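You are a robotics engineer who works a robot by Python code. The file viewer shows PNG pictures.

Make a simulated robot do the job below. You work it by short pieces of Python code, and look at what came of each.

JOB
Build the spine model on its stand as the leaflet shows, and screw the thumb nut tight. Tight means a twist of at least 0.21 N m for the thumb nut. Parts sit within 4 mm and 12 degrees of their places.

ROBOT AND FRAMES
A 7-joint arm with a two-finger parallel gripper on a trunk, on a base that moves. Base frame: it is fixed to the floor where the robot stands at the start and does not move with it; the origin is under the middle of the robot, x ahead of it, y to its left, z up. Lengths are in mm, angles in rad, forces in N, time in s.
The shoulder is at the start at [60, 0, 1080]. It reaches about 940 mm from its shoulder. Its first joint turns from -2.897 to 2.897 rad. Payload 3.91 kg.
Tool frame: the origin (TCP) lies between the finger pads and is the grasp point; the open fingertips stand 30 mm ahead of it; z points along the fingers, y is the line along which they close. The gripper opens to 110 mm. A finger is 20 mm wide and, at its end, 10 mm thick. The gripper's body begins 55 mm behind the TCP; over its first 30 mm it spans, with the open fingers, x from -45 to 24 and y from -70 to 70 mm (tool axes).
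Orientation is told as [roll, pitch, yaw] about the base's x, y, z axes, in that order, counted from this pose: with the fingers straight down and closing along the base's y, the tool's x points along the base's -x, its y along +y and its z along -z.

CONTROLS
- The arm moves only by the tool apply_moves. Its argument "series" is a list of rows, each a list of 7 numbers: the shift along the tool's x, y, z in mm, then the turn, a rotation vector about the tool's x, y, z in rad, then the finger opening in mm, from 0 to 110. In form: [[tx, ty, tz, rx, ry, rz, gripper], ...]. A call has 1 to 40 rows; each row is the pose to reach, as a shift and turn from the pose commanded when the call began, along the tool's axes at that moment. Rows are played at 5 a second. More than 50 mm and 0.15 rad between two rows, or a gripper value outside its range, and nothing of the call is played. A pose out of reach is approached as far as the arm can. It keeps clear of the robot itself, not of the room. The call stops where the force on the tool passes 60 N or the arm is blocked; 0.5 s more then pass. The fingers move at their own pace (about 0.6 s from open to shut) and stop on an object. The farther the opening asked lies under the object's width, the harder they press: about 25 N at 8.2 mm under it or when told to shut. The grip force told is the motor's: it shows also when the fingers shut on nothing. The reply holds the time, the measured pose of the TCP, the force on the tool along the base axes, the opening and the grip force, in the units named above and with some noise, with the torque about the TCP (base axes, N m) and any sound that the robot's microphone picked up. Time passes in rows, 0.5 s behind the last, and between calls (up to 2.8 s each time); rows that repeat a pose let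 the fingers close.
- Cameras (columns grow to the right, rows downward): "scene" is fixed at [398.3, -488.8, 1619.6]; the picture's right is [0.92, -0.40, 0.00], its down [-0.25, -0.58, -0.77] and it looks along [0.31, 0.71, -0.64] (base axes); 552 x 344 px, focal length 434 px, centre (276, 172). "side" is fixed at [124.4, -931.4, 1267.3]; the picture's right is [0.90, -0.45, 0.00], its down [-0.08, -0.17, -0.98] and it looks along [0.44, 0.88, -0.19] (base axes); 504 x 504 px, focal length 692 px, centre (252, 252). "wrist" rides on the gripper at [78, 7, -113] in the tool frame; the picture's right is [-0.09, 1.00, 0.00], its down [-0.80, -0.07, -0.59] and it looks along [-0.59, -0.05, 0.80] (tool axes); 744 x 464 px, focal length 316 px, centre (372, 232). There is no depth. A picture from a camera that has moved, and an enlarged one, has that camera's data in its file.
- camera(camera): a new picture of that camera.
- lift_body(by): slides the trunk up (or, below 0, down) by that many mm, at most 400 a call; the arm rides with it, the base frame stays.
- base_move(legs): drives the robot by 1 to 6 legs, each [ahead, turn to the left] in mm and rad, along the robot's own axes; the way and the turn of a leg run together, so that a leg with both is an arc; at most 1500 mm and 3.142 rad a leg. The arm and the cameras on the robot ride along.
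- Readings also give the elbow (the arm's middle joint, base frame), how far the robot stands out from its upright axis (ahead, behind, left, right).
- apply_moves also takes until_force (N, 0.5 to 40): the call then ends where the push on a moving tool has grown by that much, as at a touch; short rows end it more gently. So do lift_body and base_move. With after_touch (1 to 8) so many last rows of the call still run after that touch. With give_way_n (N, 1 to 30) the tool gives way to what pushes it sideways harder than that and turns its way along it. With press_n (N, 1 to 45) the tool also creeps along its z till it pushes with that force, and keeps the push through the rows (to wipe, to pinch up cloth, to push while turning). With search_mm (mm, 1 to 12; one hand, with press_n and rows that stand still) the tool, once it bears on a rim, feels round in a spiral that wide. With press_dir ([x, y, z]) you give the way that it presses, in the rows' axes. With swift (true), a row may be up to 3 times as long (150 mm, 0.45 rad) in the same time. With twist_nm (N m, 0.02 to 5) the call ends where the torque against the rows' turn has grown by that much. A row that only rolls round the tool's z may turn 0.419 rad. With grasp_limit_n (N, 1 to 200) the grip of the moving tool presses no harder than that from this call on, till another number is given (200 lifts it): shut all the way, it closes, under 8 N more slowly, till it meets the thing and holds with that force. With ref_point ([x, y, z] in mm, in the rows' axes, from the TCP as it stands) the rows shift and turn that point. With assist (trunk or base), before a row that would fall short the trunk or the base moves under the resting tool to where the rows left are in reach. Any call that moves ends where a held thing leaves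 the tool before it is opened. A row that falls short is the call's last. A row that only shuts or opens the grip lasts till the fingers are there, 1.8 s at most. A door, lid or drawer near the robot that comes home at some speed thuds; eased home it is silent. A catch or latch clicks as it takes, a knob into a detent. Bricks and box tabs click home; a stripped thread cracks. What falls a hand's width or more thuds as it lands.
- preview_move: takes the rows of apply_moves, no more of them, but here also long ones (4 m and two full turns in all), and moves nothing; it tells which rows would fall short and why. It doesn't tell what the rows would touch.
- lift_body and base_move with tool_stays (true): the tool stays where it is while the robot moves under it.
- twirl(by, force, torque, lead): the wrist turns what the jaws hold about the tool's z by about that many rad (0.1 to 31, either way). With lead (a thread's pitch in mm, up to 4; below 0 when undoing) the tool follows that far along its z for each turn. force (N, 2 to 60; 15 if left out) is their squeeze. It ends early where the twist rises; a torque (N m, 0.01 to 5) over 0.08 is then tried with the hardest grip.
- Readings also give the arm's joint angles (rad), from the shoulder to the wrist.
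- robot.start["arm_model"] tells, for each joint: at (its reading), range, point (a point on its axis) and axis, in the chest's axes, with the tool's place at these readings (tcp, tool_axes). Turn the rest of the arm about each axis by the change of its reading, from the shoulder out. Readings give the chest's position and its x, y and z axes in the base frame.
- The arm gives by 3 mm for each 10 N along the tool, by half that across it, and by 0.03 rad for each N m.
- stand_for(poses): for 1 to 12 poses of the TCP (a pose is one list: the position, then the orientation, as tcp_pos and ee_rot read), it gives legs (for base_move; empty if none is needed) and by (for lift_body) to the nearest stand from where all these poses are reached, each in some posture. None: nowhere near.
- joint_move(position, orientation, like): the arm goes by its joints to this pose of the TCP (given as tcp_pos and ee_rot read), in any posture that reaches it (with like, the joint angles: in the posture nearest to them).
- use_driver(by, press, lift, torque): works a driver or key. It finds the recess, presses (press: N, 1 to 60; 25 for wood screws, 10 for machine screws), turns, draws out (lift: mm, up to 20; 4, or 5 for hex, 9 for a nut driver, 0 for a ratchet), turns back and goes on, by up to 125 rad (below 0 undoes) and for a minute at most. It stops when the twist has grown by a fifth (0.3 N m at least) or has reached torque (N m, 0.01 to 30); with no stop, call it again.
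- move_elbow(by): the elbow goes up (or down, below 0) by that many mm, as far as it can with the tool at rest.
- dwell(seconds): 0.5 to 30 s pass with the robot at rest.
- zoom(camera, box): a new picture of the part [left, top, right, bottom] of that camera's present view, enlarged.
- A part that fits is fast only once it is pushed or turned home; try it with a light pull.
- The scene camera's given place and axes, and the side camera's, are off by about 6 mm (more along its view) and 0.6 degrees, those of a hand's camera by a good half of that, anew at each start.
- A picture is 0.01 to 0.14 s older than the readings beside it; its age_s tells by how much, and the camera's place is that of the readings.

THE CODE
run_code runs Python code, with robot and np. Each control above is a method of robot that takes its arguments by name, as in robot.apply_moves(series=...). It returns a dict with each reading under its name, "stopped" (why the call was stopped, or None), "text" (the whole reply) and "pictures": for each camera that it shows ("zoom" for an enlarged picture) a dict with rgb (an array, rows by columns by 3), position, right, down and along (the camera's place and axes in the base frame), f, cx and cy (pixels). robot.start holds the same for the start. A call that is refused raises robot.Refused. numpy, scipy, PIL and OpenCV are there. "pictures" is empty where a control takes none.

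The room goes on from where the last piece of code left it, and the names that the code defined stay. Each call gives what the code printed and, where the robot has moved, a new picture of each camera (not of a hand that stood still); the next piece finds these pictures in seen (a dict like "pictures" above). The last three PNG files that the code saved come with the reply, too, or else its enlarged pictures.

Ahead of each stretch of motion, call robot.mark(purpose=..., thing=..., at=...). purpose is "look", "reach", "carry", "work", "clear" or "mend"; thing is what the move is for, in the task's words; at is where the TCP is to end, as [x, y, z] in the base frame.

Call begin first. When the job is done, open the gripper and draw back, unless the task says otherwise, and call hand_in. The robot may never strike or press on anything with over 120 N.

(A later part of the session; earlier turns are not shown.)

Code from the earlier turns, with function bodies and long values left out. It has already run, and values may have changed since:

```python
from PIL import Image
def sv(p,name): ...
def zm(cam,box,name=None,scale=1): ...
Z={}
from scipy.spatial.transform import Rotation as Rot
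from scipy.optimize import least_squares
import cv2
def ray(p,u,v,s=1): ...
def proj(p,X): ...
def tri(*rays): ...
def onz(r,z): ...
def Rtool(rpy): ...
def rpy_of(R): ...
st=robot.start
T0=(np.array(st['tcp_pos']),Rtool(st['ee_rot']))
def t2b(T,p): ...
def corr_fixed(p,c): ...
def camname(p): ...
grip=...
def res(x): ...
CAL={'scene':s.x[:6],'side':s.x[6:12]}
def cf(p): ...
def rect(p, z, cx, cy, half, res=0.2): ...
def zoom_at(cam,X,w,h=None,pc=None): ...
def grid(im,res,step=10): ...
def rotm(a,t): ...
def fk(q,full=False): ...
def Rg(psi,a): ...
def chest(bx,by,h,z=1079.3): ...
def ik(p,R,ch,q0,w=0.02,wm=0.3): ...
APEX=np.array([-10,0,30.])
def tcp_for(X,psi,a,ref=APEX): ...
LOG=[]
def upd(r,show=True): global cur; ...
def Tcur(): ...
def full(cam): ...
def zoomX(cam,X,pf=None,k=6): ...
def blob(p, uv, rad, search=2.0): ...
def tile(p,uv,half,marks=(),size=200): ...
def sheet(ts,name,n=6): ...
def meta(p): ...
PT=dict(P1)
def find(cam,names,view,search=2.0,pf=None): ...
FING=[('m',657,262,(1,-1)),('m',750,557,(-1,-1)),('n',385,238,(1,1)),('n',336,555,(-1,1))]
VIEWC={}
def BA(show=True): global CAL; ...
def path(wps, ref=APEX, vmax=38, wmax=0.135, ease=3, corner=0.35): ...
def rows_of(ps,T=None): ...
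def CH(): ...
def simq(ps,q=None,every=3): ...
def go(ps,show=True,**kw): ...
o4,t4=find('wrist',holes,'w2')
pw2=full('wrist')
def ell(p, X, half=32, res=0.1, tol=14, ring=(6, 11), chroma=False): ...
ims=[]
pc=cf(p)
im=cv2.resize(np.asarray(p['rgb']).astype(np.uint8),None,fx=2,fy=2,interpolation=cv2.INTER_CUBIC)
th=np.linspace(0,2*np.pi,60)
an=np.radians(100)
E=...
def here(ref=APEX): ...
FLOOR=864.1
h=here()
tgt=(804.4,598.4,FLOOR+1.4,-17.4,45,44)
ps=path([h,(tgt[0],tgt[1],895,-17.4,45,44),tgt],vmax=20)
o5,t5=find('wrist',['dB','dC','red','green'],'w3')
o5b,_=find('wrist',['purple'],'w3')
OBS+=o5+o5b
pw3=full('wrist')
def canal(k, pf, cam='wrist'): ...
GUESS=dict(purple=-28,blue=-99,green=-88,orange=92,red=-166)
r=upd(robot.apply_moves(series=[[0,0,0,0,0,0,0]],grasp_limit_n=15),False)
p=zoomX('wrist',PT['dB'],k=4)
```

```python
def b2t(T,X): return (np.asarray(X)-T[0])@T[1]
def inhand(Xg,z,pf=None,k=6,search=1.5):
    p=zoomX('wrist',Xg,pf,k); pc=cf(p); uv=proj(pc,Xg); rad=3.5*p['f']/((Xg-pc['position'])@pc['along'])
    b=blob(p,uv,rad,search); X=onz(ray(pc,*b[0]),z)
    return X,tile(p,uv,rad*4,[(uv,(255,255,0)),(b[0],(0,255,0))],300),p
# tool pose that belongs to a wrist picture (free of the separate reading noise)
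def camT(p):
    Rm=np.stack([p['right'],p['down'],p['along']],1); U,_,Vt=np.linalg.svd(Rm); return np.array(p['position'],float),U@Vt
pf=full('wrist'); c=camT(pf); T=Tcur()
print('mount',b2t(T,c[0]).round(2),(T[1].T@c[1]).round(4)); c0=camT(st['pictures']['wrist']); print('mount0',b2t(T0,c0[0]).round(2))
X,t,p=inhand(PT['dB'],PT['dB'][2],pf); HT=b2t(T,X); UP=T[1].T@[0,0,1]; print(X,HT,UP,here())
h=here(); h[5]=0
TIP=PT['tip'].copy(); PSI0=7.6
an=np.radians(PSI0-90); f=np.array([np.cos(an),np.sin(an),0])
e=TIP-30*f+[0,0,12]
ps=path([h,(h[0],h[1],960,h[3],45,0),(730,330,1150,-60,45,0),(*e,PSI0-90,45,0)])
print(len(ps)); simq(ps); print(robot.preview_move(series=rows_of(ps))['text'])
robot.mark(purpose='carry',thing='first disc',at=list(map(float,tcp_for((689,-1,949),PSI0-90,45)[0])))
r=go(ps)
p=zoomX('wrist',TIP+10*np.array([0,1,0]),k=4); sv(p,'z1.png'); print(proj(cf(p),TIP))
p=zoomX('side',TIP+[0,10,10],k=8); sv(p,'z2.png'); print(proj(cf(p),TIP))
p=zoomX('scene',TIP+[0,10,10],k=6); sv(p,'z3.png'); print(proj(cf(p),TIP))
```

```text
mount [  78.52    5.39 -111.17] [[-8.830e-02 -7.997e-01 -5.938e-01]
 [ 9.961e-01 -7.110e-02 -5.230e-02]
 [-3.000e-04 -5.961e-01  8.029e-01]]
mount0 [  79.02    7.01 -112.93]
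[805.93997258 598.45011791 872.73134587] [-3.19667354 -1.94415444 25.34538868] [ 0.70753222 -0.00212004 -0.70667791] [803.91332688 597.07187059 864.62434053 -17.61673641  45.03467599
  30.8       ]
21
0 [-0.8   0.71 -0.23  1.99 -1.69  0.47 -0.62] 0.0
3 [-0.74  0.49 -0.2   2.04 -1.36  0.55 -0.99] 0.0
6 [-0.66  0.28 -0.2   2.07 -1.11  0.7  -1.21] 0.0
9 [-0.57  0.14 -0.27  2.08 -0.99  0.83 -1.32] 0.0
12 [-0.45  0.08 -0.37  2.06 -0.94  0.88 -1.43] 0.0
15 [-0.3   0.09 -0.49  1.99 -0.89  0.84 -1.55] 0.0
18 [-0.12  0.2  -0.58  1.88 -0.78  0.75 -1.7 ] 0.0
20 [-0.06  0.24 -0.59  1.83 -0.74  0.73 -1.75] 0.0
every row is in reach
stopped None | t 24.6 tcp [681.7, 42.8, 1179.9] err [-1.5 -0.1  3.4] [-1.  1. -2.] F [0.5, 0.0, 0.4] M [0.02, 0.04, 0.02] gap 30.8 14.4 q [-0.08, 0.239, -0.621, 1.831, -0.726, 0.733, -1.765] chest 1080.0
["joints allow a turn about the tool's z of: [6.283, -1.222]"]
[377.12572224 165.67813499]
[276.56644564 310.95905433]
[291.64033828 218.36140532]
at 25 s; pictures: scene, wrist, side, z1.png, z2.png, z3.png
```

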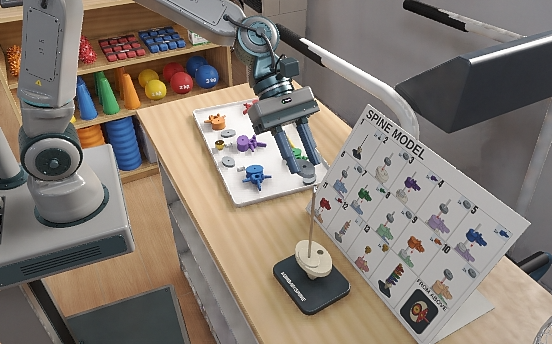

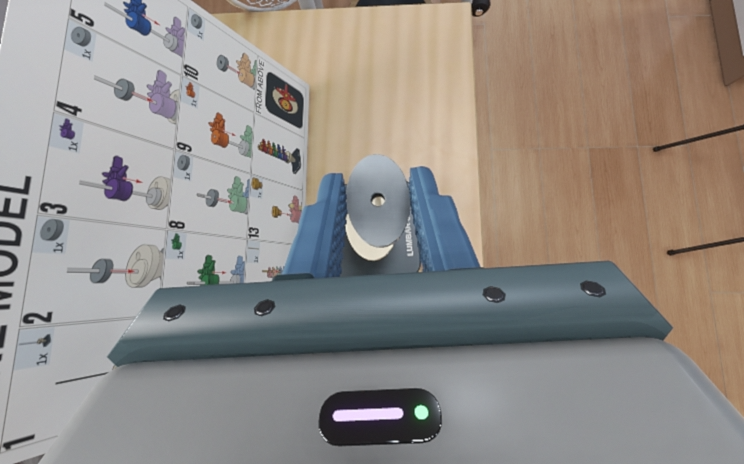

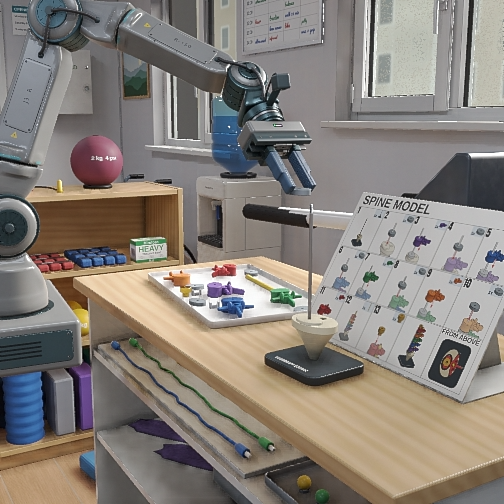

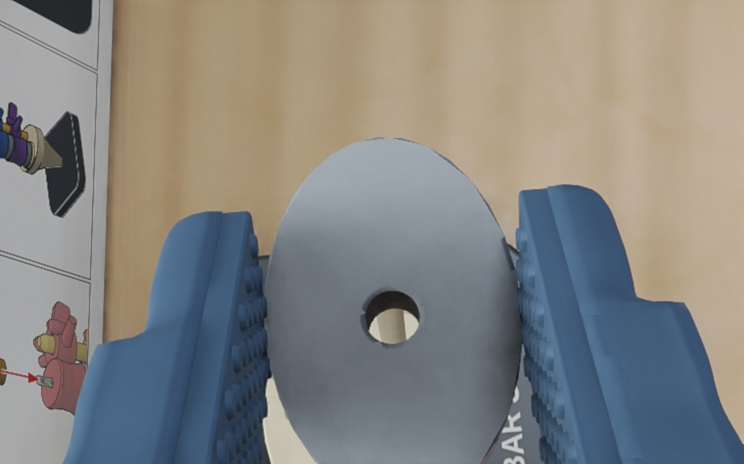

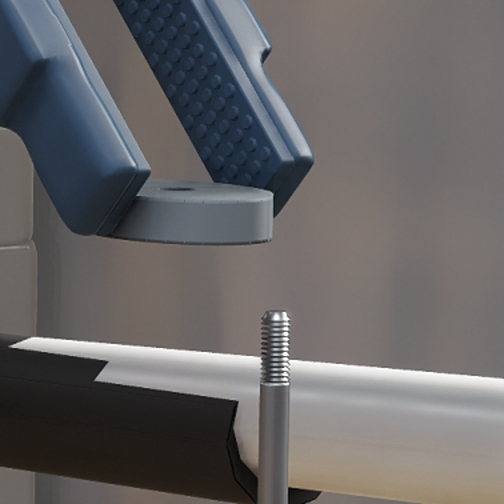

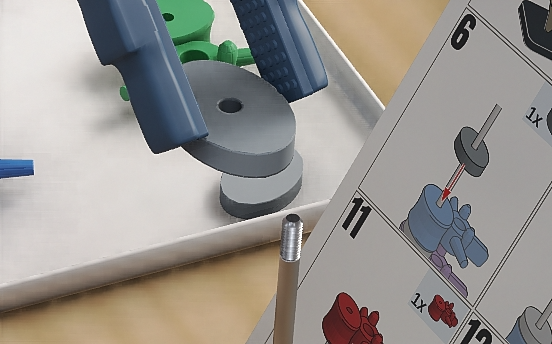

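```python
def hole_fixed(Xg,search=1.5):
    rs=[];ts=[];oo=[]
    for cam in('scene','side'):
        p=zoomX(cam,Xg,k=6); pc=cf(p); uv=proj(pc,Xg); rad=3.5*p['f']/((Xg-pc['position'])@pc['along'])
        b=blob(p,uv,rad*(1 if cam=='scene' else .7),search)
        ts.append(tile(p,uv,rad*4,[(uv,(255,255,0))]+([(b[0],(0,255,0))] if b else []),400)); oo.append((p,uv,rad,b))
    return oo,ts
T=Tcur(); Xg=t2b(T,HT); print('hole by reading',Xg)
oo,ts=hole_fixed(Xg)
pf=full('wrist'); X,t,p=inhand(Xg,Xg[2],pf); print('wrist',X); ts.append(cv2.resize(t,(400,400)))
for cam in('scene','side'):
    p=zoomX(cam,TIP,k=6); uv=proj(cf(p),TIP); ts.append(tile(p,uv,25,[(uv,(255,255,0))],400))
sheet(ts,'z1.png',3)
for p,uv,rad,b in oo: print(uv,rad,b)
def fkb(r):
    c=np.array(r['chest position']); Rc=np.array(r['chest axes']).T; p,R=fk(np.array(r['joint angles'])); return c+Rc@p,Rc@R
for r in LOG: 
    p,R=fkb(r); print(np.round(p-r['tcp_pos'],1),(Rot.from_matrix(R@Rtool(r['ee_rot']).T).as_rotvec()*1000).round(1),r['chest position'])
c=camT(pf); print('mount',b2t(T,c[0]).round(2))
```

```text
hole by reading [ 685.64337845   27.51002316 1159.72443161]
wrist [ 684.58450957   27.05492373 1159.72443161]
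[275.41846975 172.13328871] 12.225266234519038 (array([266.99042871, 177.53753717]), np.float64(9.619701254404625))
[251.10608274 254.97095116] 13.082793624165307 None
[ 0.2 -0.5 -1.6] [0.3 2.2 1.2] [210.3, 391.7, 1079.1]
[ 0.  -0.3 -1.4] [-1.  -2.6 -3. ] [209.5, 393.0, 1080.3]
[ 0.1  0.8 -0.8] [-1.4  1.4 -1. ] [209.5, 393.1, 1080.3]
[ 0.1  1.5 -0.6] [ 1.5  1.6 -1. ] [209.5, 393.0, 1080.3]
[-0.6  0.3 -2. ] [1.7 0.6 0.5] [209.4, 392.9, 1080.0]
mount [  77.79    6.96 -110.03]
at 25 s; pictures: z1.png
```

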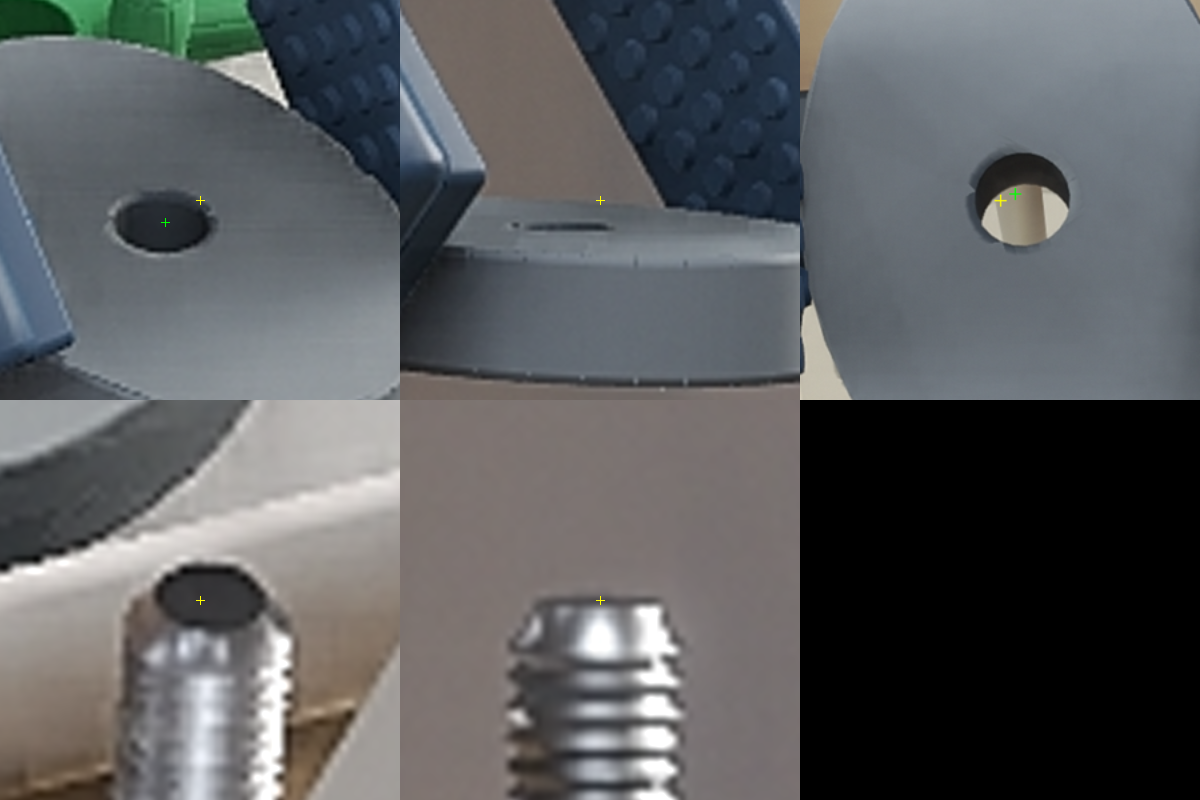

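```python
vm={o[1]:o[2] for o in OBS}
for r,p in [(st,st['pictures']['wrist']),(LOG[0],vm['w1']),(LOG[1],vm['w2']),(LOG[2],vm['w3']),(LOG[4],pf)]:
    c=camT(p); Tf=fkb(r); Tr=(np.array(r['tcp_pos']),Rtool(r['ee_rot']))
    Rn=np.array([[-.0883,-.7997,-.5938],[.9961,-.0711,-.0523],[0,-.5961,.8029]])
    print('fk',b2t(Tf,c[0]).round(2),(Rot.from_matrix(Tf[1].T@c[1]@Rn.T).as_rotvec()*1000).round(1),'| reading',b2t(Tr,c[0]).round(2),(Rot.from_matrix(Tr[1].T@c[1]@Rn.T).as_rotvec()*1000).round(1))
print(cur['text']); print(meta(cur['pictures']['wrist'])); print(meta(pf)); print(meta(seen['wrist']))
```

```text
fk [  79.19    9.17 -112.72] [-0.4  0.6 -2.9] | reading [  79.02    7.01 -112.93] [-1.8 -0.2 -2.3]
fk [  78.69    6.88 -112.98] [ 0.7  0.9 -0. ] | reading [  78.19    6.23 -111.56] [ 0.5  3.1 -1.2]
fk [  77.73    7.09 -113.53] [-0.4  1.1  0.2] | reading [  76.5     7.25 -112.72] [-2.7  3.9  2.2]
fk [  78.9     8.03 -112.42] [1.9 1.4 1.5] | reading [  78.33    7.01 -111.94] [-0.1  0.4  1. ]
fk [  79.27    6.43 -111.37] [ 0.9  2.8 -0.6] | reading [  77.79    6.96 -110.03] [ 0.9  1.  -1.3]
clock: 24.6
tcp_pos: [681.7, 42.8, 1179.9]
ee_rot: [0.002, 0.786, 1.703]
contact_force: [0.5, 0.0, 0.4]
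moment: [0.02, 0.04, 0.02]
finger_gap: 30.8
grasp_force: 14.4
joint angles: [-0.08, 0.239, -0.621, 1.831, -0.726, 0.733, -1.765]
elbow: [388.6, 374.9, 1440.1]
joints allow a turn about the tool's z of: [6.283, -1.222]
trunk travel left (down, up): [-525.0, 85.0]
robot x, y, heading: [207.5, 393.4, -0.027]
stands out: [534.0, 256.0, 258.0, 367.0]
chest position: [209.4, 392.9, 1080.0]
chest axes: [[0.9996, -0.0283, 0.0], [0.0283, 0.9996, -0.0001], [0.0, 0.0001, 1.0]]
Traceback (most recent call last):
  File "code24", line 7, in <module>
    print(cur['text']); print(meta(cur['pictures']['wrist'])); print(meta(pf)); print(meta(seen['wrist']))
                                   ~~~~~~~~~~~~~~~^^^^^^^^^
KeyError: 'wrist'
at 25 s; pictures: none, as the robot has not moved
```

```python
Rn=np.array([[-.0883,-.7997,-.5938],[.9961,-.0711,-.0523],[0,-.5961,.8029]]); U_,_,Vt_=np.linalg.svd(Rn); Rn=Rot.from_rotvec([0.0002,0.0013,-0.0002]).as_matrix()@U_@Vt_
MOUNT=np.array([78.3,7.0,-112.6])
def toolT(p):
    c,Rc=camT(p); R=Rc@Rn.T; return c-R@MOUNT,R
_tc={}
def Tcur():
    k=cur['clock']
    if k not in _tc: _tc[k]=toolT(full('wrist'))
    return _tc[k]
T0=toolT(st['pictures']['wrist'])
def tilept(p,uv,half,xy,size=400): return np.asarray(uv)+(np.array(xy)+.5-size/2)*2*half/size
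(ps_,uvs,rs_,bs),(pd_,uvd,rd_,_)=oo
OBS.append(('h1','scene',meta(ps_),tilept(ps_,uvs,rs_*4,(163,221.5)),0.5))
OBS.append(('h1','side',meta(pd_),tilept(pd_,uvd,rd_*4,(165,226.5)),0.7))
p=zoomX('wrist',Xg,pf); pc=cf(p); uv=proj(pc,Xg); rad=3.5*p['f']/((Xg-pc['position'])@pc['along'])
OBS.append(('h1','w4',meta(p),tilept(p,uv,rad*4,(222.5,199)),1.0)); PT['h1']=Xg
OBS=[o for o in OBS if o[0]!='tip']
for cam,xy in(('scene',(209.5,195.5)),('side',(197.5,197.5))):
    p=zoomX(cam,TIP,k=6); uv=proj(cf(p),TIP); OBS.append(('tip',cam,meta(p),tilept(p,uv,25,xy),0.4))
import inspect
src_ba=None
def BA(show=True):
    global CAL
    ks=sorted({o[0] for o in OBS}); vs=sorted({o[1] for o in OBS if o[1] not in('scene','side')})
    groups={}
    for o in OBS: groups.setdefault(o[1],[]).append(o)
    G=[(v,os_[0][2],np.array([ks.index(o[0]) for o in os_]),np.array([[o[2]['f'],o[2]['cx'],o[2]['cy']] for o in os_]),np.array([o[3] for o in os_]),np.array([o[4] for o in os_])) for v,os_ in groups.items()]
    def un(x): return {'scene':x[:6],'side':x[6:12],'wrist':x[12:18]},x[18:21],x[21:21+6*len(vs)].reshape(-1,6),x[21+6*len(vs):].reshape(-1,3)
    def res(x,det=False):
        C,fg,V,X=un(x); r=[]; d={}
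        for n,c in C.items():
            f=0.55 if n=='wrist' else 1
            r+=[c[:3]/np.array([4,4,8])/f,c[3:]/0.007/f]
        r+=[(fg-[9.7,55.8,29.8])/[0.4,1,0.6],(V/[.15,.15,.15,.0004,.0004,.0004]).ravel()]
        for v,p,idx,K,uv,sg in G:
            q=corr_fixed(p,C[v] if v in C else C['wrist']+V[vs.index(v)])
            D=X[idx]-q['position']; z=D@q['along']
            e=np.stack([K[:,1]+K[:,0]*(D@q['right'])/z,K[:,2]+K[:,0]*(D@q['down'])/z],1)-uv
            r.append((e/sg[:,None]).ravel()); d[v]={ks[i]:tuple(e_.round(1)) for i,e_ in zip(idx,e)}
        for z,u,v,p in grip: r.append((proj(corr_fixed(Z[z],C[camname(Z[z])]),t2b(T0,p))*2-[u,v])/10)
        e=[(proj(corr_fixed(Z[z],C['wrist']),t2b(T0,fg*[s[0],s[1],1]))*1.5-[u,v]) for z,u,v,s in FING]; d['fing']=np.round(e); r.append(np.ravel(e)/8)
        r.append((X[ks.index('tip')]-X[ks.index('rodbase')])[:2]/0.3)
        for grp in (['dA','dB','dC','dD','dE'],['purple','blue','green','orange','red']):
            zz=X[[ks.index(k) for k in grp],2]; r.append((zz-zz.mean())/0.15)
        return d if det else np.concatenate(r)
    x0=np.concatenate([CAL['scene'],CAL['side'],CAL['wrist'],[9.7,55.8,29.8]]+[VIEWC.get(v,np.zeros(6)) for v in vs]+[PT[k] for k in ks])
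    s=least_squares(res,x0,x_scale='jac',loss='soft_l1',f_scale=2)
    C,fg,V,X=un(s.x); CAL=C
    for v,c in zip(vs,V): VIEWC[v]=c
    sd=un(np.sqrt(np.diag(np.linalg.inv(s.jac.T@s.jac))))
    for k,x in zip(ks,X): PT[k]=x
    print('cost',round(s.cost,1),'n',len(s.fun)-len(s.x),'finger',fg.round(2))
    if show:
        for n in C: print(n,C[n][:3].round(2),(C[n][3:]*1000).round(1),'sd',sd[0][n][:3].round(2),(sd[0][n][3:]*1000).round(1))
        for v,c in zip(vs,V): print(v,c[:3].round(2),(c[3:]*1000).round(1))
        for k,x,e in zip(ks,X,sd[3]): print(k,x.round(2),e.round(1))
        d=res(s.x,True)
        for v in d: print(v,d[v] if v=='fing' else {k:(float(a),float(b)) for k,(a,b) in d[v].items() if max(abs(a),abs(b))>1.0})
np.set_printoptions(suppress=True,linewidth=160)
BA()
T=Tcur(); print(here(),'hole in tool',b2t(T,PT['h1']),'delta',PT['tip']-PT['h1'])
p=zoomX('wrist',PT['h1'],pf,k=4); e,im=ell(p,PT['h1'],tol=20); print(e); Image.fromarray(im).save('z1.png')
# tilt of the disc from the side
p=zoomX('side',PT['h1'],k=12); pc=cf(p); im=cv2.resize(np.asarray(p['rgb']).astype(np.uint8),None,fx=2,fy=2,interpolation=cv2.INTER_CUBIC)
def elpts(a,b,ang,n=60):
    th=np.linspace(0,2*np.pi,n); an=np.radians(ang)
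    return np.stack([a*np.cos(th)*np.cos(an)-b*np.sin(th)*np.sin(an),a*np.cos(th)*np.sin(an)+b*np.sin(th)*np.cos(an),0*th],1)
for dz,col in((0,(255,0,0)),(-8.6,(0,255,0))):
    for q in proj(pc,PT['h1']+elpts(23.3,16,97.6)+[0,0,dz])*2: cv2.circle(im,(int(q[0]),int(q[1])),1,col,-1)
Image.fromarray(im).save('z2.png')
```

```text
cost 24.9 n 86 finger [ 9.68 55.98 29.82]
scene [-2.26 -5.53 -1.02] [ 2.9 12.1  3.4] sd [0.69 0.92 1.52] [0.8 0.7 1.5]
side [ 0.46 -0.57 -5.66] [-1.6 -2.7 -2.5] sd [1.08 1.11 1.76] [0.8 0.8 1.1]
wrist [-3.35  0.76  2.2 ] [ 0.6  6.1 -3.3] sd [0.33 0.45 0.88] [1.2 1.  1.1]
w1 [ 0.04  0.   -0.08] [-0.   0.1  0.1]
w2 [ 0.25 -0.29  0.32] [ 0.2  0.2 -0.2]
w3 [-0.16  0.21 -0.16] [-0.1 -0.2  0.1]
w4 [0.03 0.03 0.  ] [-0.  0.  0.]
blue [721.01 368.74 890.22] [0.4 0.6 0.8]
dA [721.19 585.32 873.15] [0.4 0.2 0.8]
dB [804.38 597.57 873.18] [0.4 0.2 0.8]
dC [912.4  665.21 873.14] [0.6 0.3 0.9]
dD [674.36 451.12 873.13] [0.3 0.3 0.8]
dE [849.72 292.19 873.14] [0.6 0.7 0.8]
green [851.17 394.14 890.31] [0.4 0.3 0.8]
green_c [851.63 366.19 885.43] [0.4 0.4 0.9]
h1 [ 683.37   26.97 1158.89] [0.3 0.4 0.6]
nut [674.76 524.8  887.49] [0.4 0.2 0.9]
orange [707.15 634.75 890.23] [0.4 0.2 0.8]
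purple [739.85 507.1  890.15] [0.4 0.2 0.8]
red [860.74 687.62 890.24] [0.5 0.3 0.9]
rodbase [689.33  -2.1  948.41] [0.5 0.6 0.9]
sacr_hole [717.91   1.87 944.2 ] [0.6 0.8 0.8]
tip [ 689.36   -2.06 1137.24] [0.4 0.6 0.6]
scene {'sacr_hole': (1.3, 0.1)}
side {'nut': (1.1, -0.4)}
w1 {}
w2 {}
w3 {}
w4 {}
fing [[-6.  0.]
 [-5.  1.]
 [-6.  0.]
 [-5. -0.]]
[ 683.73747698   27.36897253 1149.43110453  -82.43355511   45.01986451   30.8       ] hole in tool [-3.06864409  0.43059369 23.56045036] delta [  5.98445804 -29.03340464 -21.6465453 ]
{'c': array([683.72,  26.86]), 'a': np.float64(18.59), 'b': np.float64(14.48), 'ang': np.float64(75.8), 'inl': 22}
at 25 s; pictures: z1.png, z2.png
```

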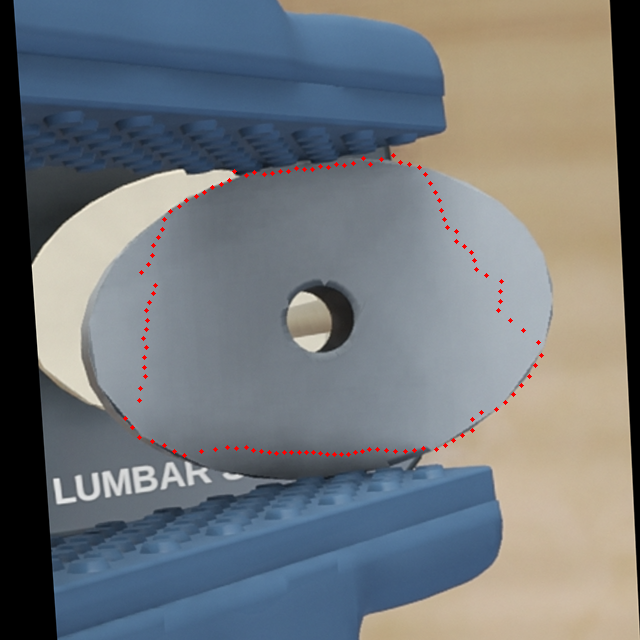

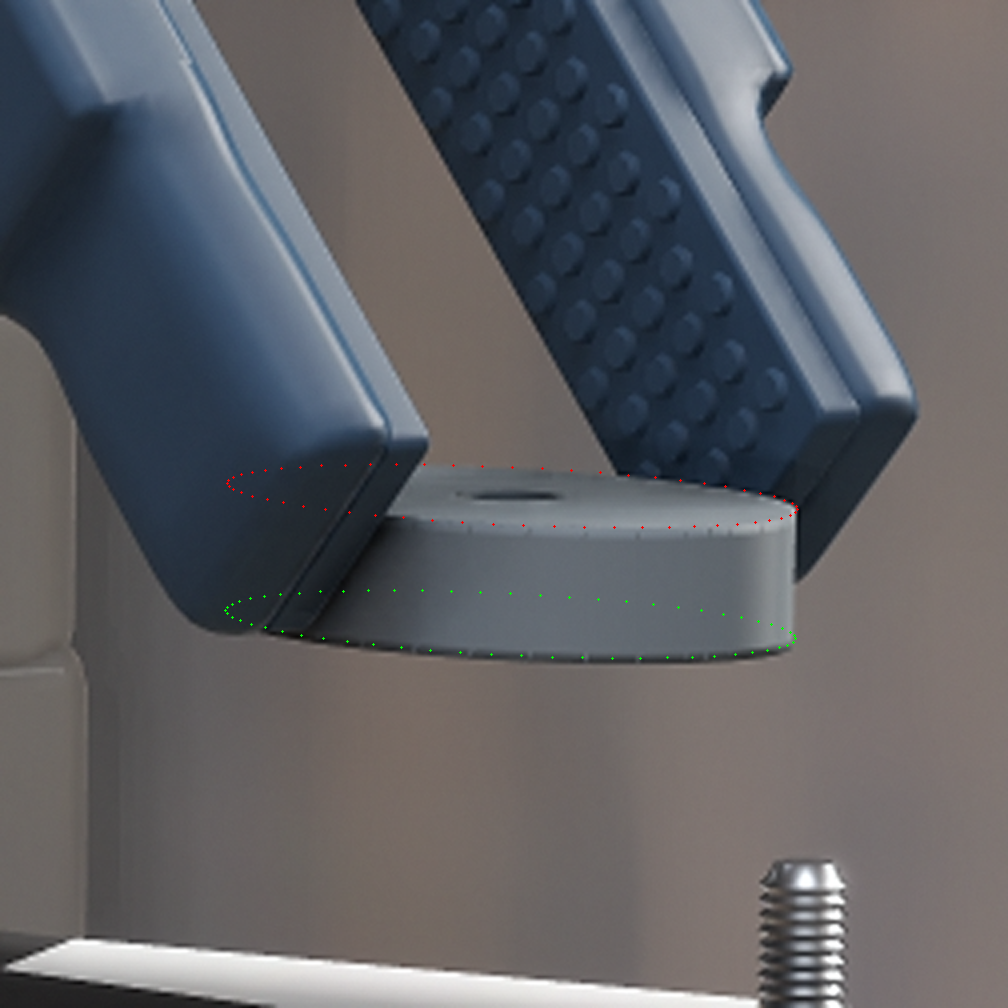

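```python
HT=b2t(T,PT['h1']); TIP=PT['tip'].copy()
h=here(HT); h[5]=0
ps=path([h,(TIP[0],TIP[1]+6,TIP[2]+17,h[3],45,0),(TIP[0],TIP[1],TIP[2]+9+3,PSI0-90,45,0)],ref=HT,vmax=15,ease=2)
print(len(ps))
r=go(ps)
def check(HT,name='z1.png'):
    T=Tcur(); Xg=t2b(T,HT); print('hole by camera pose',Xg.round(2),'to tip',(TIP-Xg).round(2))
    ts=[]
    for cam in('scene','side','wrist'):
        p=zoomX(cam,Xg-[0,0,4]); pc=cf(p); uv=proj(pc,Xg); rad=3.5*p['f']/((Xg-pc['position'])@pc['along'])
        ts.append(tile(p,uv,rad*5,[(uv,(255,255,0)),(proj(pc,[TIP[0],TIP[1],Xg[2]]),(255,0,0)),(proj(pc,TIP),(0,255,255))],450))
    sheet(ts,name,3)
check(HT)
```

```text
4
stopped None | t 25.8 tcp [687.8, 14.5, 1169.0] err [ 0.3  1.5 -0.1] [-1.  1. -1.] F [0.7, 0.1, 0.6] M [-0.01, 0.01, 0.01] gap 30.8 15.0 q [-0.007, 0.302, -0.613, 1.784, -0.674, 0.677, -1.826] chest 1080.0
["joints allow a turn about the tool's z of: [6.283, -1.222]"]
hole by camera pose [ 689.67   -0.55 1149.1 ] to tip [ -0.31  -1.51 -11.86]
at 26 s; pictures: scene, wrist, side, z1.png
```

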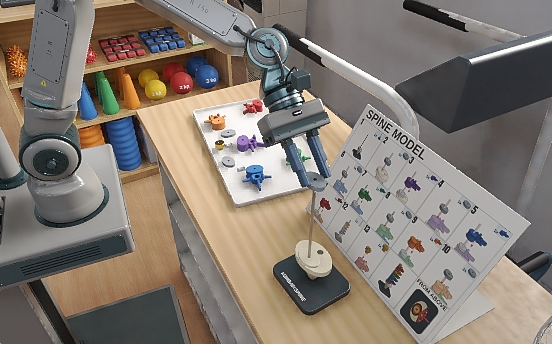

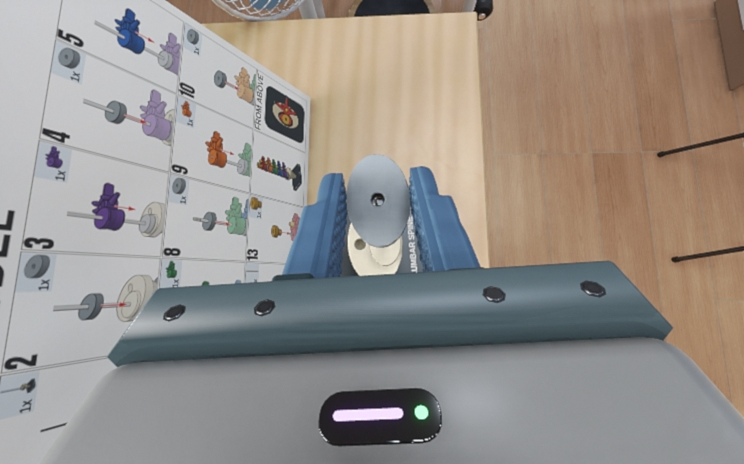

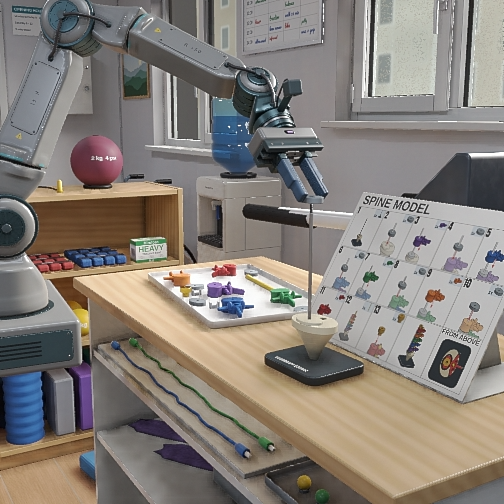

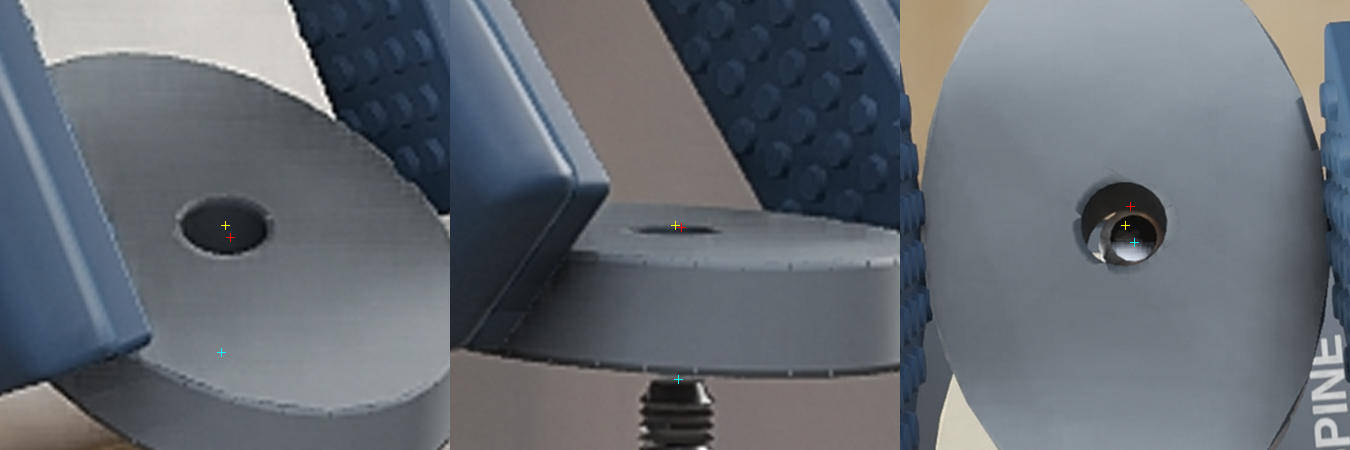

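```python
def rel(ds,g,R=None):
    p,R0_=Tcur(); R=R0_ if R is None else R
    gs=g if hasattr(g,'__len__') else [g]*len(ds)
    return [(p+np.array(d,float),R,gg) for d,gg in zip(ds,gs)]
d=np.array([-0.3,-1.7,0])
r=go(rel([d+[0,0,z] for z in(-0.5,-2,-5,-9,-14,-19,-24)],0),until_force=3)
check(HT)
```

```text
stopped None | t 27.7 tcp [687.7, 13.8, 1143.8] err [-0.   1.  -0.7] [1. 1. 1.] F [1.2, 0.9, -0.6] M [-0.05, -0.07, 0.04] gap 30.8 14.1 q [-0.005, 0.333, -0.621, 1.824, -0.698, 0.616, -1.775] chest 1080.0
["joints allow a turn about the tool's z of: [6.283, -1.396]"]
hole by camera pose [ 689.34   -1.24 1124.34] to tip [ 0.02 -0.82 12.9 ]
at 28 s; pictures: scene, wrist, side, z1.png
```

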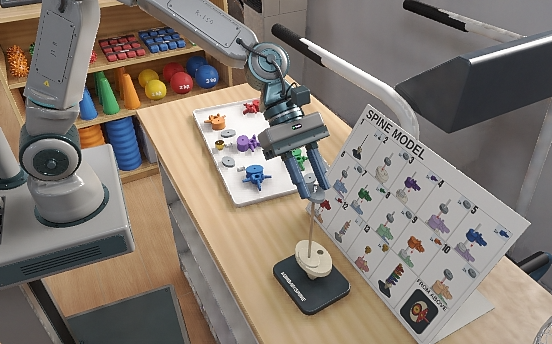

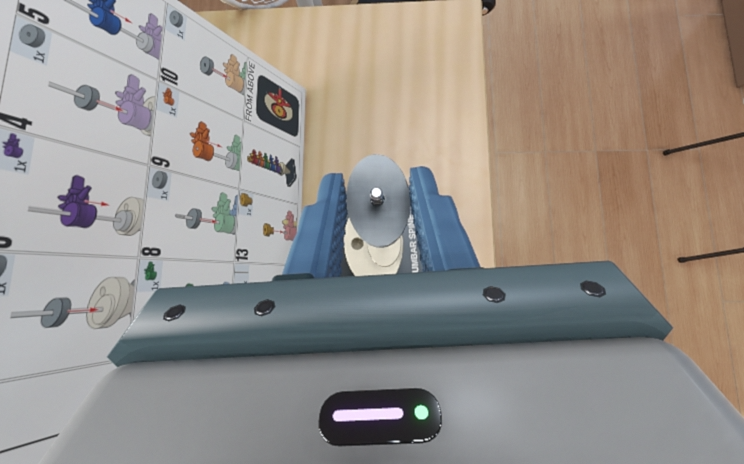

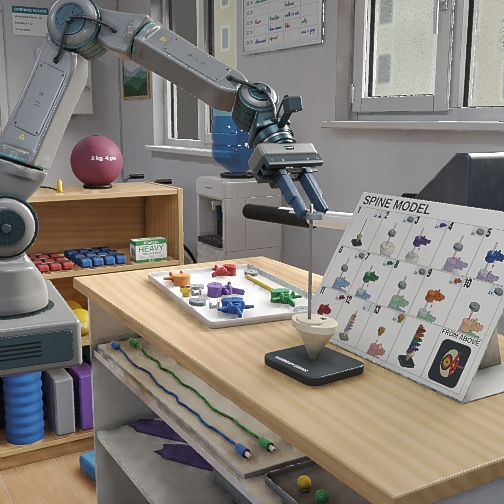

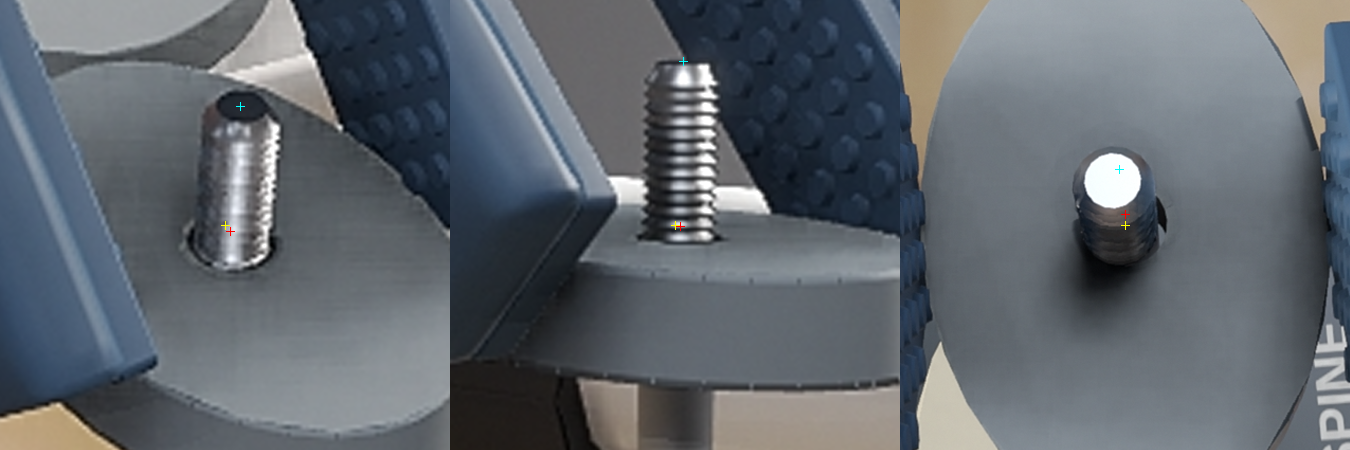

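```python
def meas():
    A=toolT(full('wrist')); B=fkb(cur); Cc=(np.array(cur['tcp_pos'],float),Rtool(cur['ee_rot']))
    w=np.array([.4,.35,.25])
    p=w[0]*A[0]+w[1]*B[0]+w[2]*Cc[0]
    R=Rot.from_matrix([A[1],B[1],Cc[1]]).mean(weights=w).as_matrix()
    return p,R
RM=np.diag([.45**2]*3+[.001**2]*3)
EST={}
def reset_est():
    EST['T']=meas(); EST['P']=RM.copy()
def Tcur(): return EST['T']
def skew(a): return np.array([[0,-a[2],a[1]],[a[2],0,-a[0]],[-a[1],a[0],0]])
def step_est(p,R):
    p0,R0_=EST['T']; d=p-p0; ang=np.linalg.norm(Rot.from_matrix(R@R0_.T).as_rotvec())
    F=np.eye(6); F[:3,3:]=-skew(d); L=np.linalg.norm(d)
    P=F@EST['P']@F.T+np.diag([(0.2+min(L,300)*0.002)**2]*3+[(0.0005+0.002*min(ang,1.5))**2]*3)
    m=meas(); y=np.concatenate([m[0]-p,Rot.from_matrix(m[1]@R.T).as_rotvec()]); S=P+RM
    chi=y@np.linalg.solve(S,y)
    if chi>25: EST['T']=m; EST['P']=RM.copy(); return y,chi
    K=P@np.linalg.inv(S); dx=K@y
    EST['T']=(p+dx[:3],Rot.from_rotvec(dx[3:]).as_matrix()@R); EST['P']=(np.eye(6)-K)@P
    return y,chi
SKIP=('clock','tcp_pos','ee_rot','contact_force','moment','finger_gap','grasp_force','joint angles','elbow','trunk travel left (down, up)','robot x, y, heading','stands out','chest position','chest axes',"joints allow a turn about the tool's z of")
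def tell(r):
    print('stopped',r['stopped'],'| t',r['clock'],'tcp',Tcur()[0].round(1),'F',r['contact_force'],'M',r['moment'],'gap',r['finger_gap'],r['grasp_force'],'q',r['joint angles'],'chest',r['chest position'][2])
    extra=[l for l in r['text'].split('\n') if l.split(':')[0] not in SKIP]
    if extra: print('   ',extra)
def go(ps,**kw):
    r=upd(robot.apply_moves(series=rows_of(ps),**kw),False); p,R,g=ps[-1]
    if r['stopped'] or 'press_n' in kw or 'give_way_n' in kw: reset_est(); print('  off the last row',(Tcur()[0]-p).round(1))
    else:
        y,chi=step_est(p,R); print('  err',y[:3].round(1),(y[3:]*1000).round(1),'chi',round(chi,1))
    tell(r); return r
reset_est(); print(t2b(Tcur(),HT),here())
z0=1123.5; dz=957.4-z0
zs=list(np.linspace(0,dz+5,10)[1:])+[dz+3,dz+1.5,dz+.5,dz-.3,dz-1.0]
r=go(rel([[0,0,z] for z in zs],0),until_force=3)
print(t2b(Tcur(),HT))
p=zoomX('side',PT['rodbase']+[0,0,10],k=8); sv(p,'z1.png')
p=zoomX('scene',PT['rodbase']+[0,0,10],k=6); sv(p,'z2.png')
p=zoomX('wrist',PT['rodbase']+[10,0,10],k=2.5); sv(p,'z3.png')
```

```text
[ 689.26138223   -0.88076975 1124.42935557] [ 689.63919892   -0.46772893 1114.97506781  -82.44118608   44.92732274   30.8       ]
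  off the last row [ -0.3  -0.1 149.1]
stopped stopped in row 2: the force on the tool changed by as much as was asked; the commanded pose now lies on the row's line, as far along as the tool got | t 29.3 tcp [ 687.5   13.4 1125.3] F [1.0, 0.1, -0.3] M [0.03, -0.08, 0.06] gap 30.8 14.4 q [-0.012, 0.356, -0.63, 1.852, -0.723, 0.576, -1.73] chest 1080.0
    ["stopped in row 2: the force on the tool changed by as much as was asked; the commanded pose now lies on the row's line, as far along as the tool got"]
[ 689.00287948   -1.02692591 1106.45161617]
at 29 s; pictures: scene, wrist, side, z1.png, z2.png, z3.png
```

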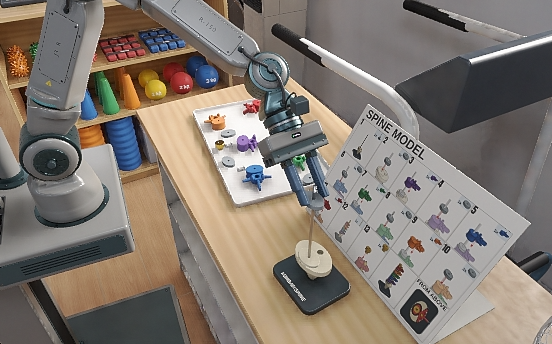

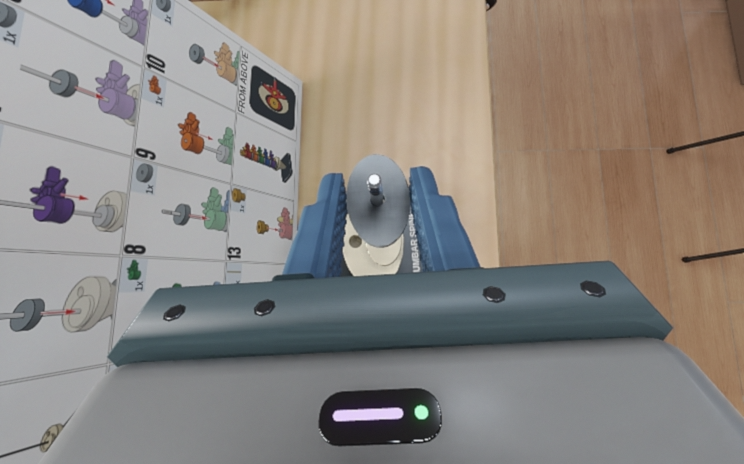

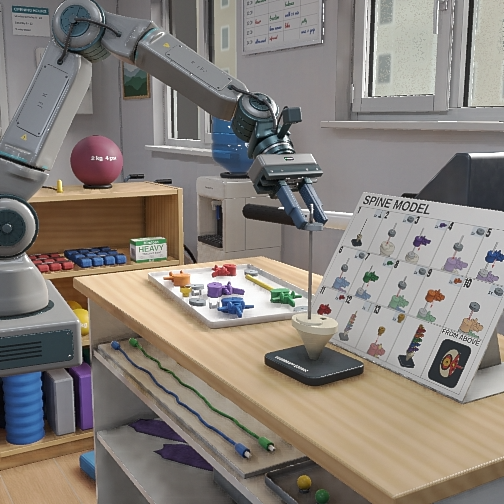

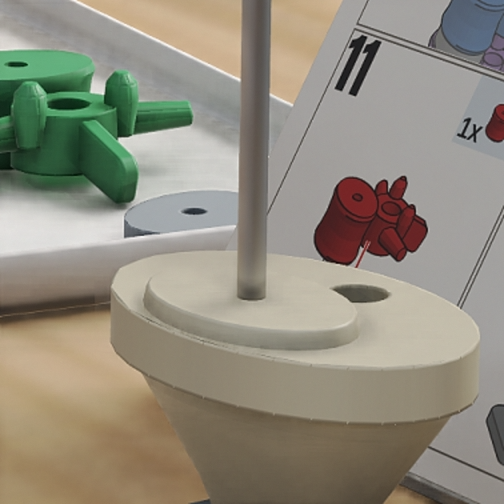

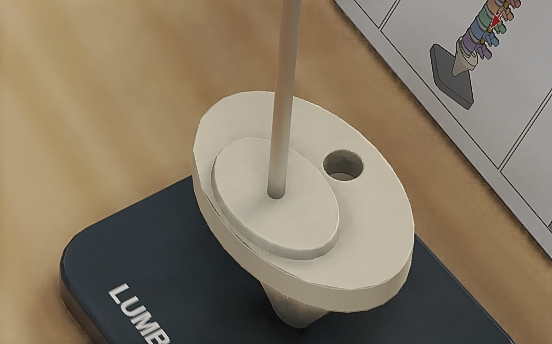

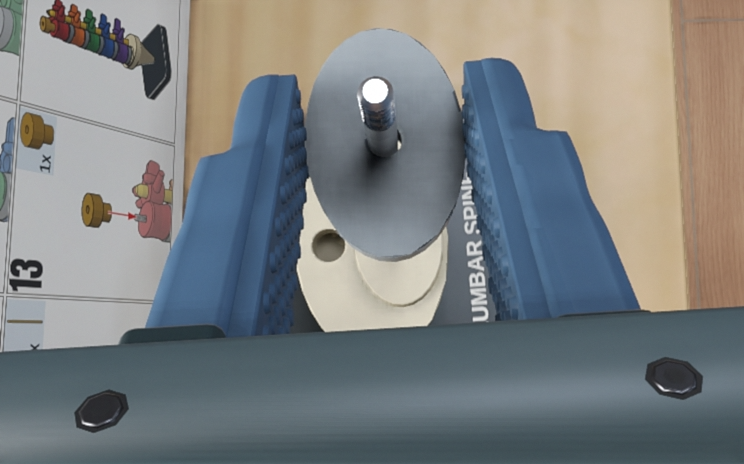

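```python
z0=t2b(Tcur(),HT)[2]; dz=957.4-z0
zs=[-3]+list(np.linspace(0,dz+5,9)[1:])+[dz+3,dz+1.5,dz+.5,dz-.3,dz-1.0]
r=go(rel([[0.7,0,z] for z in zs],0),until_force=5)
print(t2b(Tcur(),HT))
p=zoomX('side',PT['rodbase']+[0,0,10],k=8); sv(p,'z1.png'); print(proj(cf(p),PT['rodbase']))
p=zoomX('scene',PT['rodbase']+[0,0,10],k=6); sv(p,'z2.png'); print(proj(cf(p),PT['sacr_hole']))
p=zoomX('wrist',t2b(Tcur(),HT),k=2.5); sv(p,'z3.png')
```

```text
err [0.2 0.3 1.2] [-0.1 -1.4 -1.8] chi 4.5
stopped None | t 36.3 tcp [688.3  13.6 976. ] F [0.2, -0.3, 2.9] M [0.01, -0.07, -0.01] gap 30.8 14.7 q [-0.105, 0.696, -0.78, 1.977, -0.855, 0.215, -1.354] chest 1080.0
[689.83721137  -0.85523012 957.20257132]
[251.91078703 295.85669169]
[344.70648285 165.58992754]
at 36 s; pictures: scene, wrist, side, z1.png, z2.png, z3.png
```

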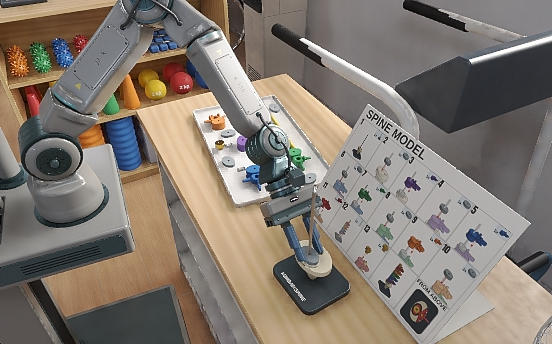

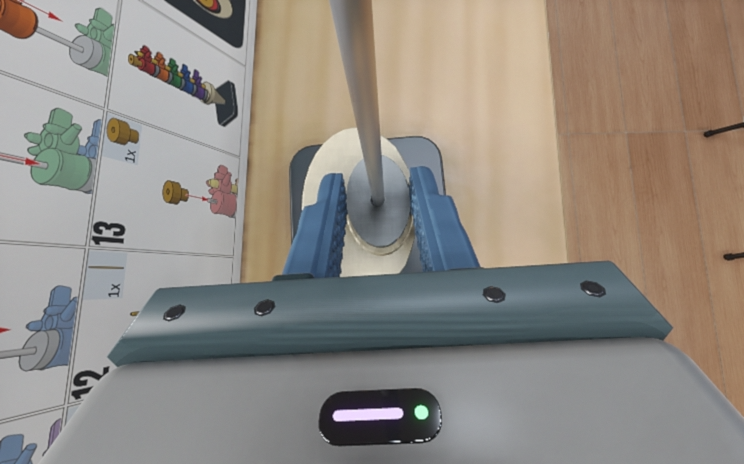

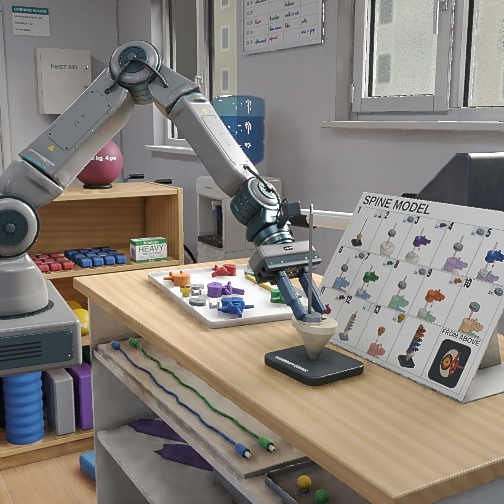

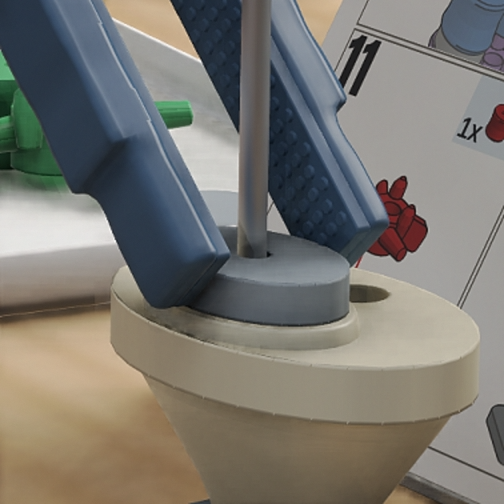

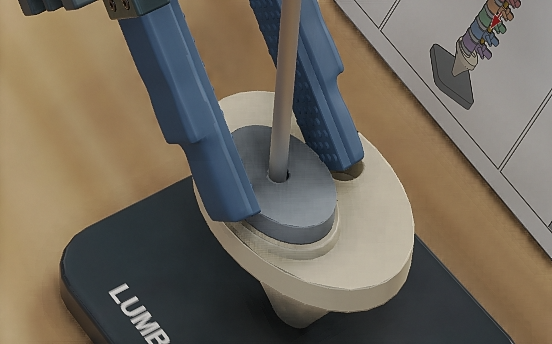

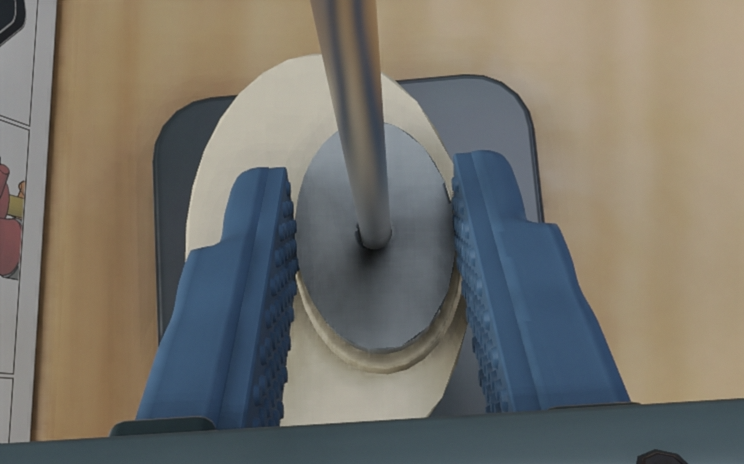

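```python
def fwd(psi): return np.array([np.cos(np.radians(psi)),np.sin(np.radians(psi)),0])
def hold(g,n=1):
    p,R=Tcur(); return [(p,R,g)]*n
h=here(); X=PT['purple']; PS=-25.0
b=h[:3]-fwd(h[3])*60+[0,0,45]
robot.mark(purpose='clear',thing='first disc',at=list(map(float,tcp_for(b,h[3],45)[0])))
ps=hold(44,1)+path([(*h[:5],44),(*b,h[3],45,48),(715,330,1000,-50,45,64),(X[0],X[1],920,PS,45,64)])
print(len(ps)); simq(ps); print(robot.preview_move(series=rows_of(ps))['text'])
r=go(hold(44,1))
robot.mark(purpose='reach',thing='purple vertebra',at=list(map(float,tcp_for((X[0],X[1],865.5),PS,45)[0])))
r=go(ps[1:])
pf=full('wrist'); o6,t6=find('wrist',['purple','green','blue','dC','red','dA','dE','green_c','blue_c'],'w5',pf=pf); sheet(t6,'z1.png',5)
t=canal('purple',pf)
p=zoomX('scene',PT['rodbase']+[0,0,-30],k=4); pc=cf(p)
ims=[grid(rect(pc,957.4,*PT['rodbase'][:2],50,0.2),0.2),grid(rect(pc,876,*(PT['rodbase'][:2]+[10,0]),100,0.4),0.4)]
sheet(ims,'z2.png',2)
```

```text
18
0 [-0.1   0.7  -0.78  1.98 -0.86  0.21 -1.35] 0.0
3 [-0.3   0.57 -0.85  2.09 -0.89  0.29 -1.32] 0.0
6 [-0.65  0.46 -0.97  2.24 -1.02  0.31 -1.2 ] 0.0
9 [-0.96  0.43 -1.02  2.32 -1.15  0.31 -1.05] 0.0
12 [-1.18  0.5  -1.01  2.34 -1.26  0.25 -0.9 ] 0.0
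15 [-1.43  0.8  -1.14  2.3  -1.3  -0.04 -0.75] 0.1
17 [-1.48  0.9  -1.17  2.28 -1.24 -0.13 -0.78] 0.0
every row is in reach
  err [ 0.1 -0.8 -0.9] [-0.4 -0.8 -1.8] chi 6.4
stopped None | t 36.9 tcp [688.4  13.2 975.6] F [-0.6, -0.2, 0.1] M [0.04, -0.01, -0.03] gap 44.1 0.1 q [-0.106, 0.7, -0.784, 1.979, -0.855, 0.211, -1.351] chest 1079.9
    ['mean force: [-0.15, -0.32, 1.22]']
  err [ 1.2 -1.1 -0.9] [-0.8  0.8 -0.6] chi 3.6
stopped None | t 40.8 tcp [728.  512.2 947.6] F [-0.7, 0.1, 0.8] M [0.0, 0.01, -0.03] gap 64.1 0.0 q [-1.464, 0.876, -1.152, 2.276, -1.201, -0.106, -0.827] chest 1079.3
purple {'c': array([739.33, 507.14]), 'a': np.float64(24.68), 'b': np.float64(17.26), 'ang': np.float64(64.9), 'inl': 114} hole [739.2 507.2 890.1] canal [764.5 495.6 885.1] dist 27.9 heading -24.6
at 41 s; pictures: scene, wrist, side, z1.png, z2.png
```

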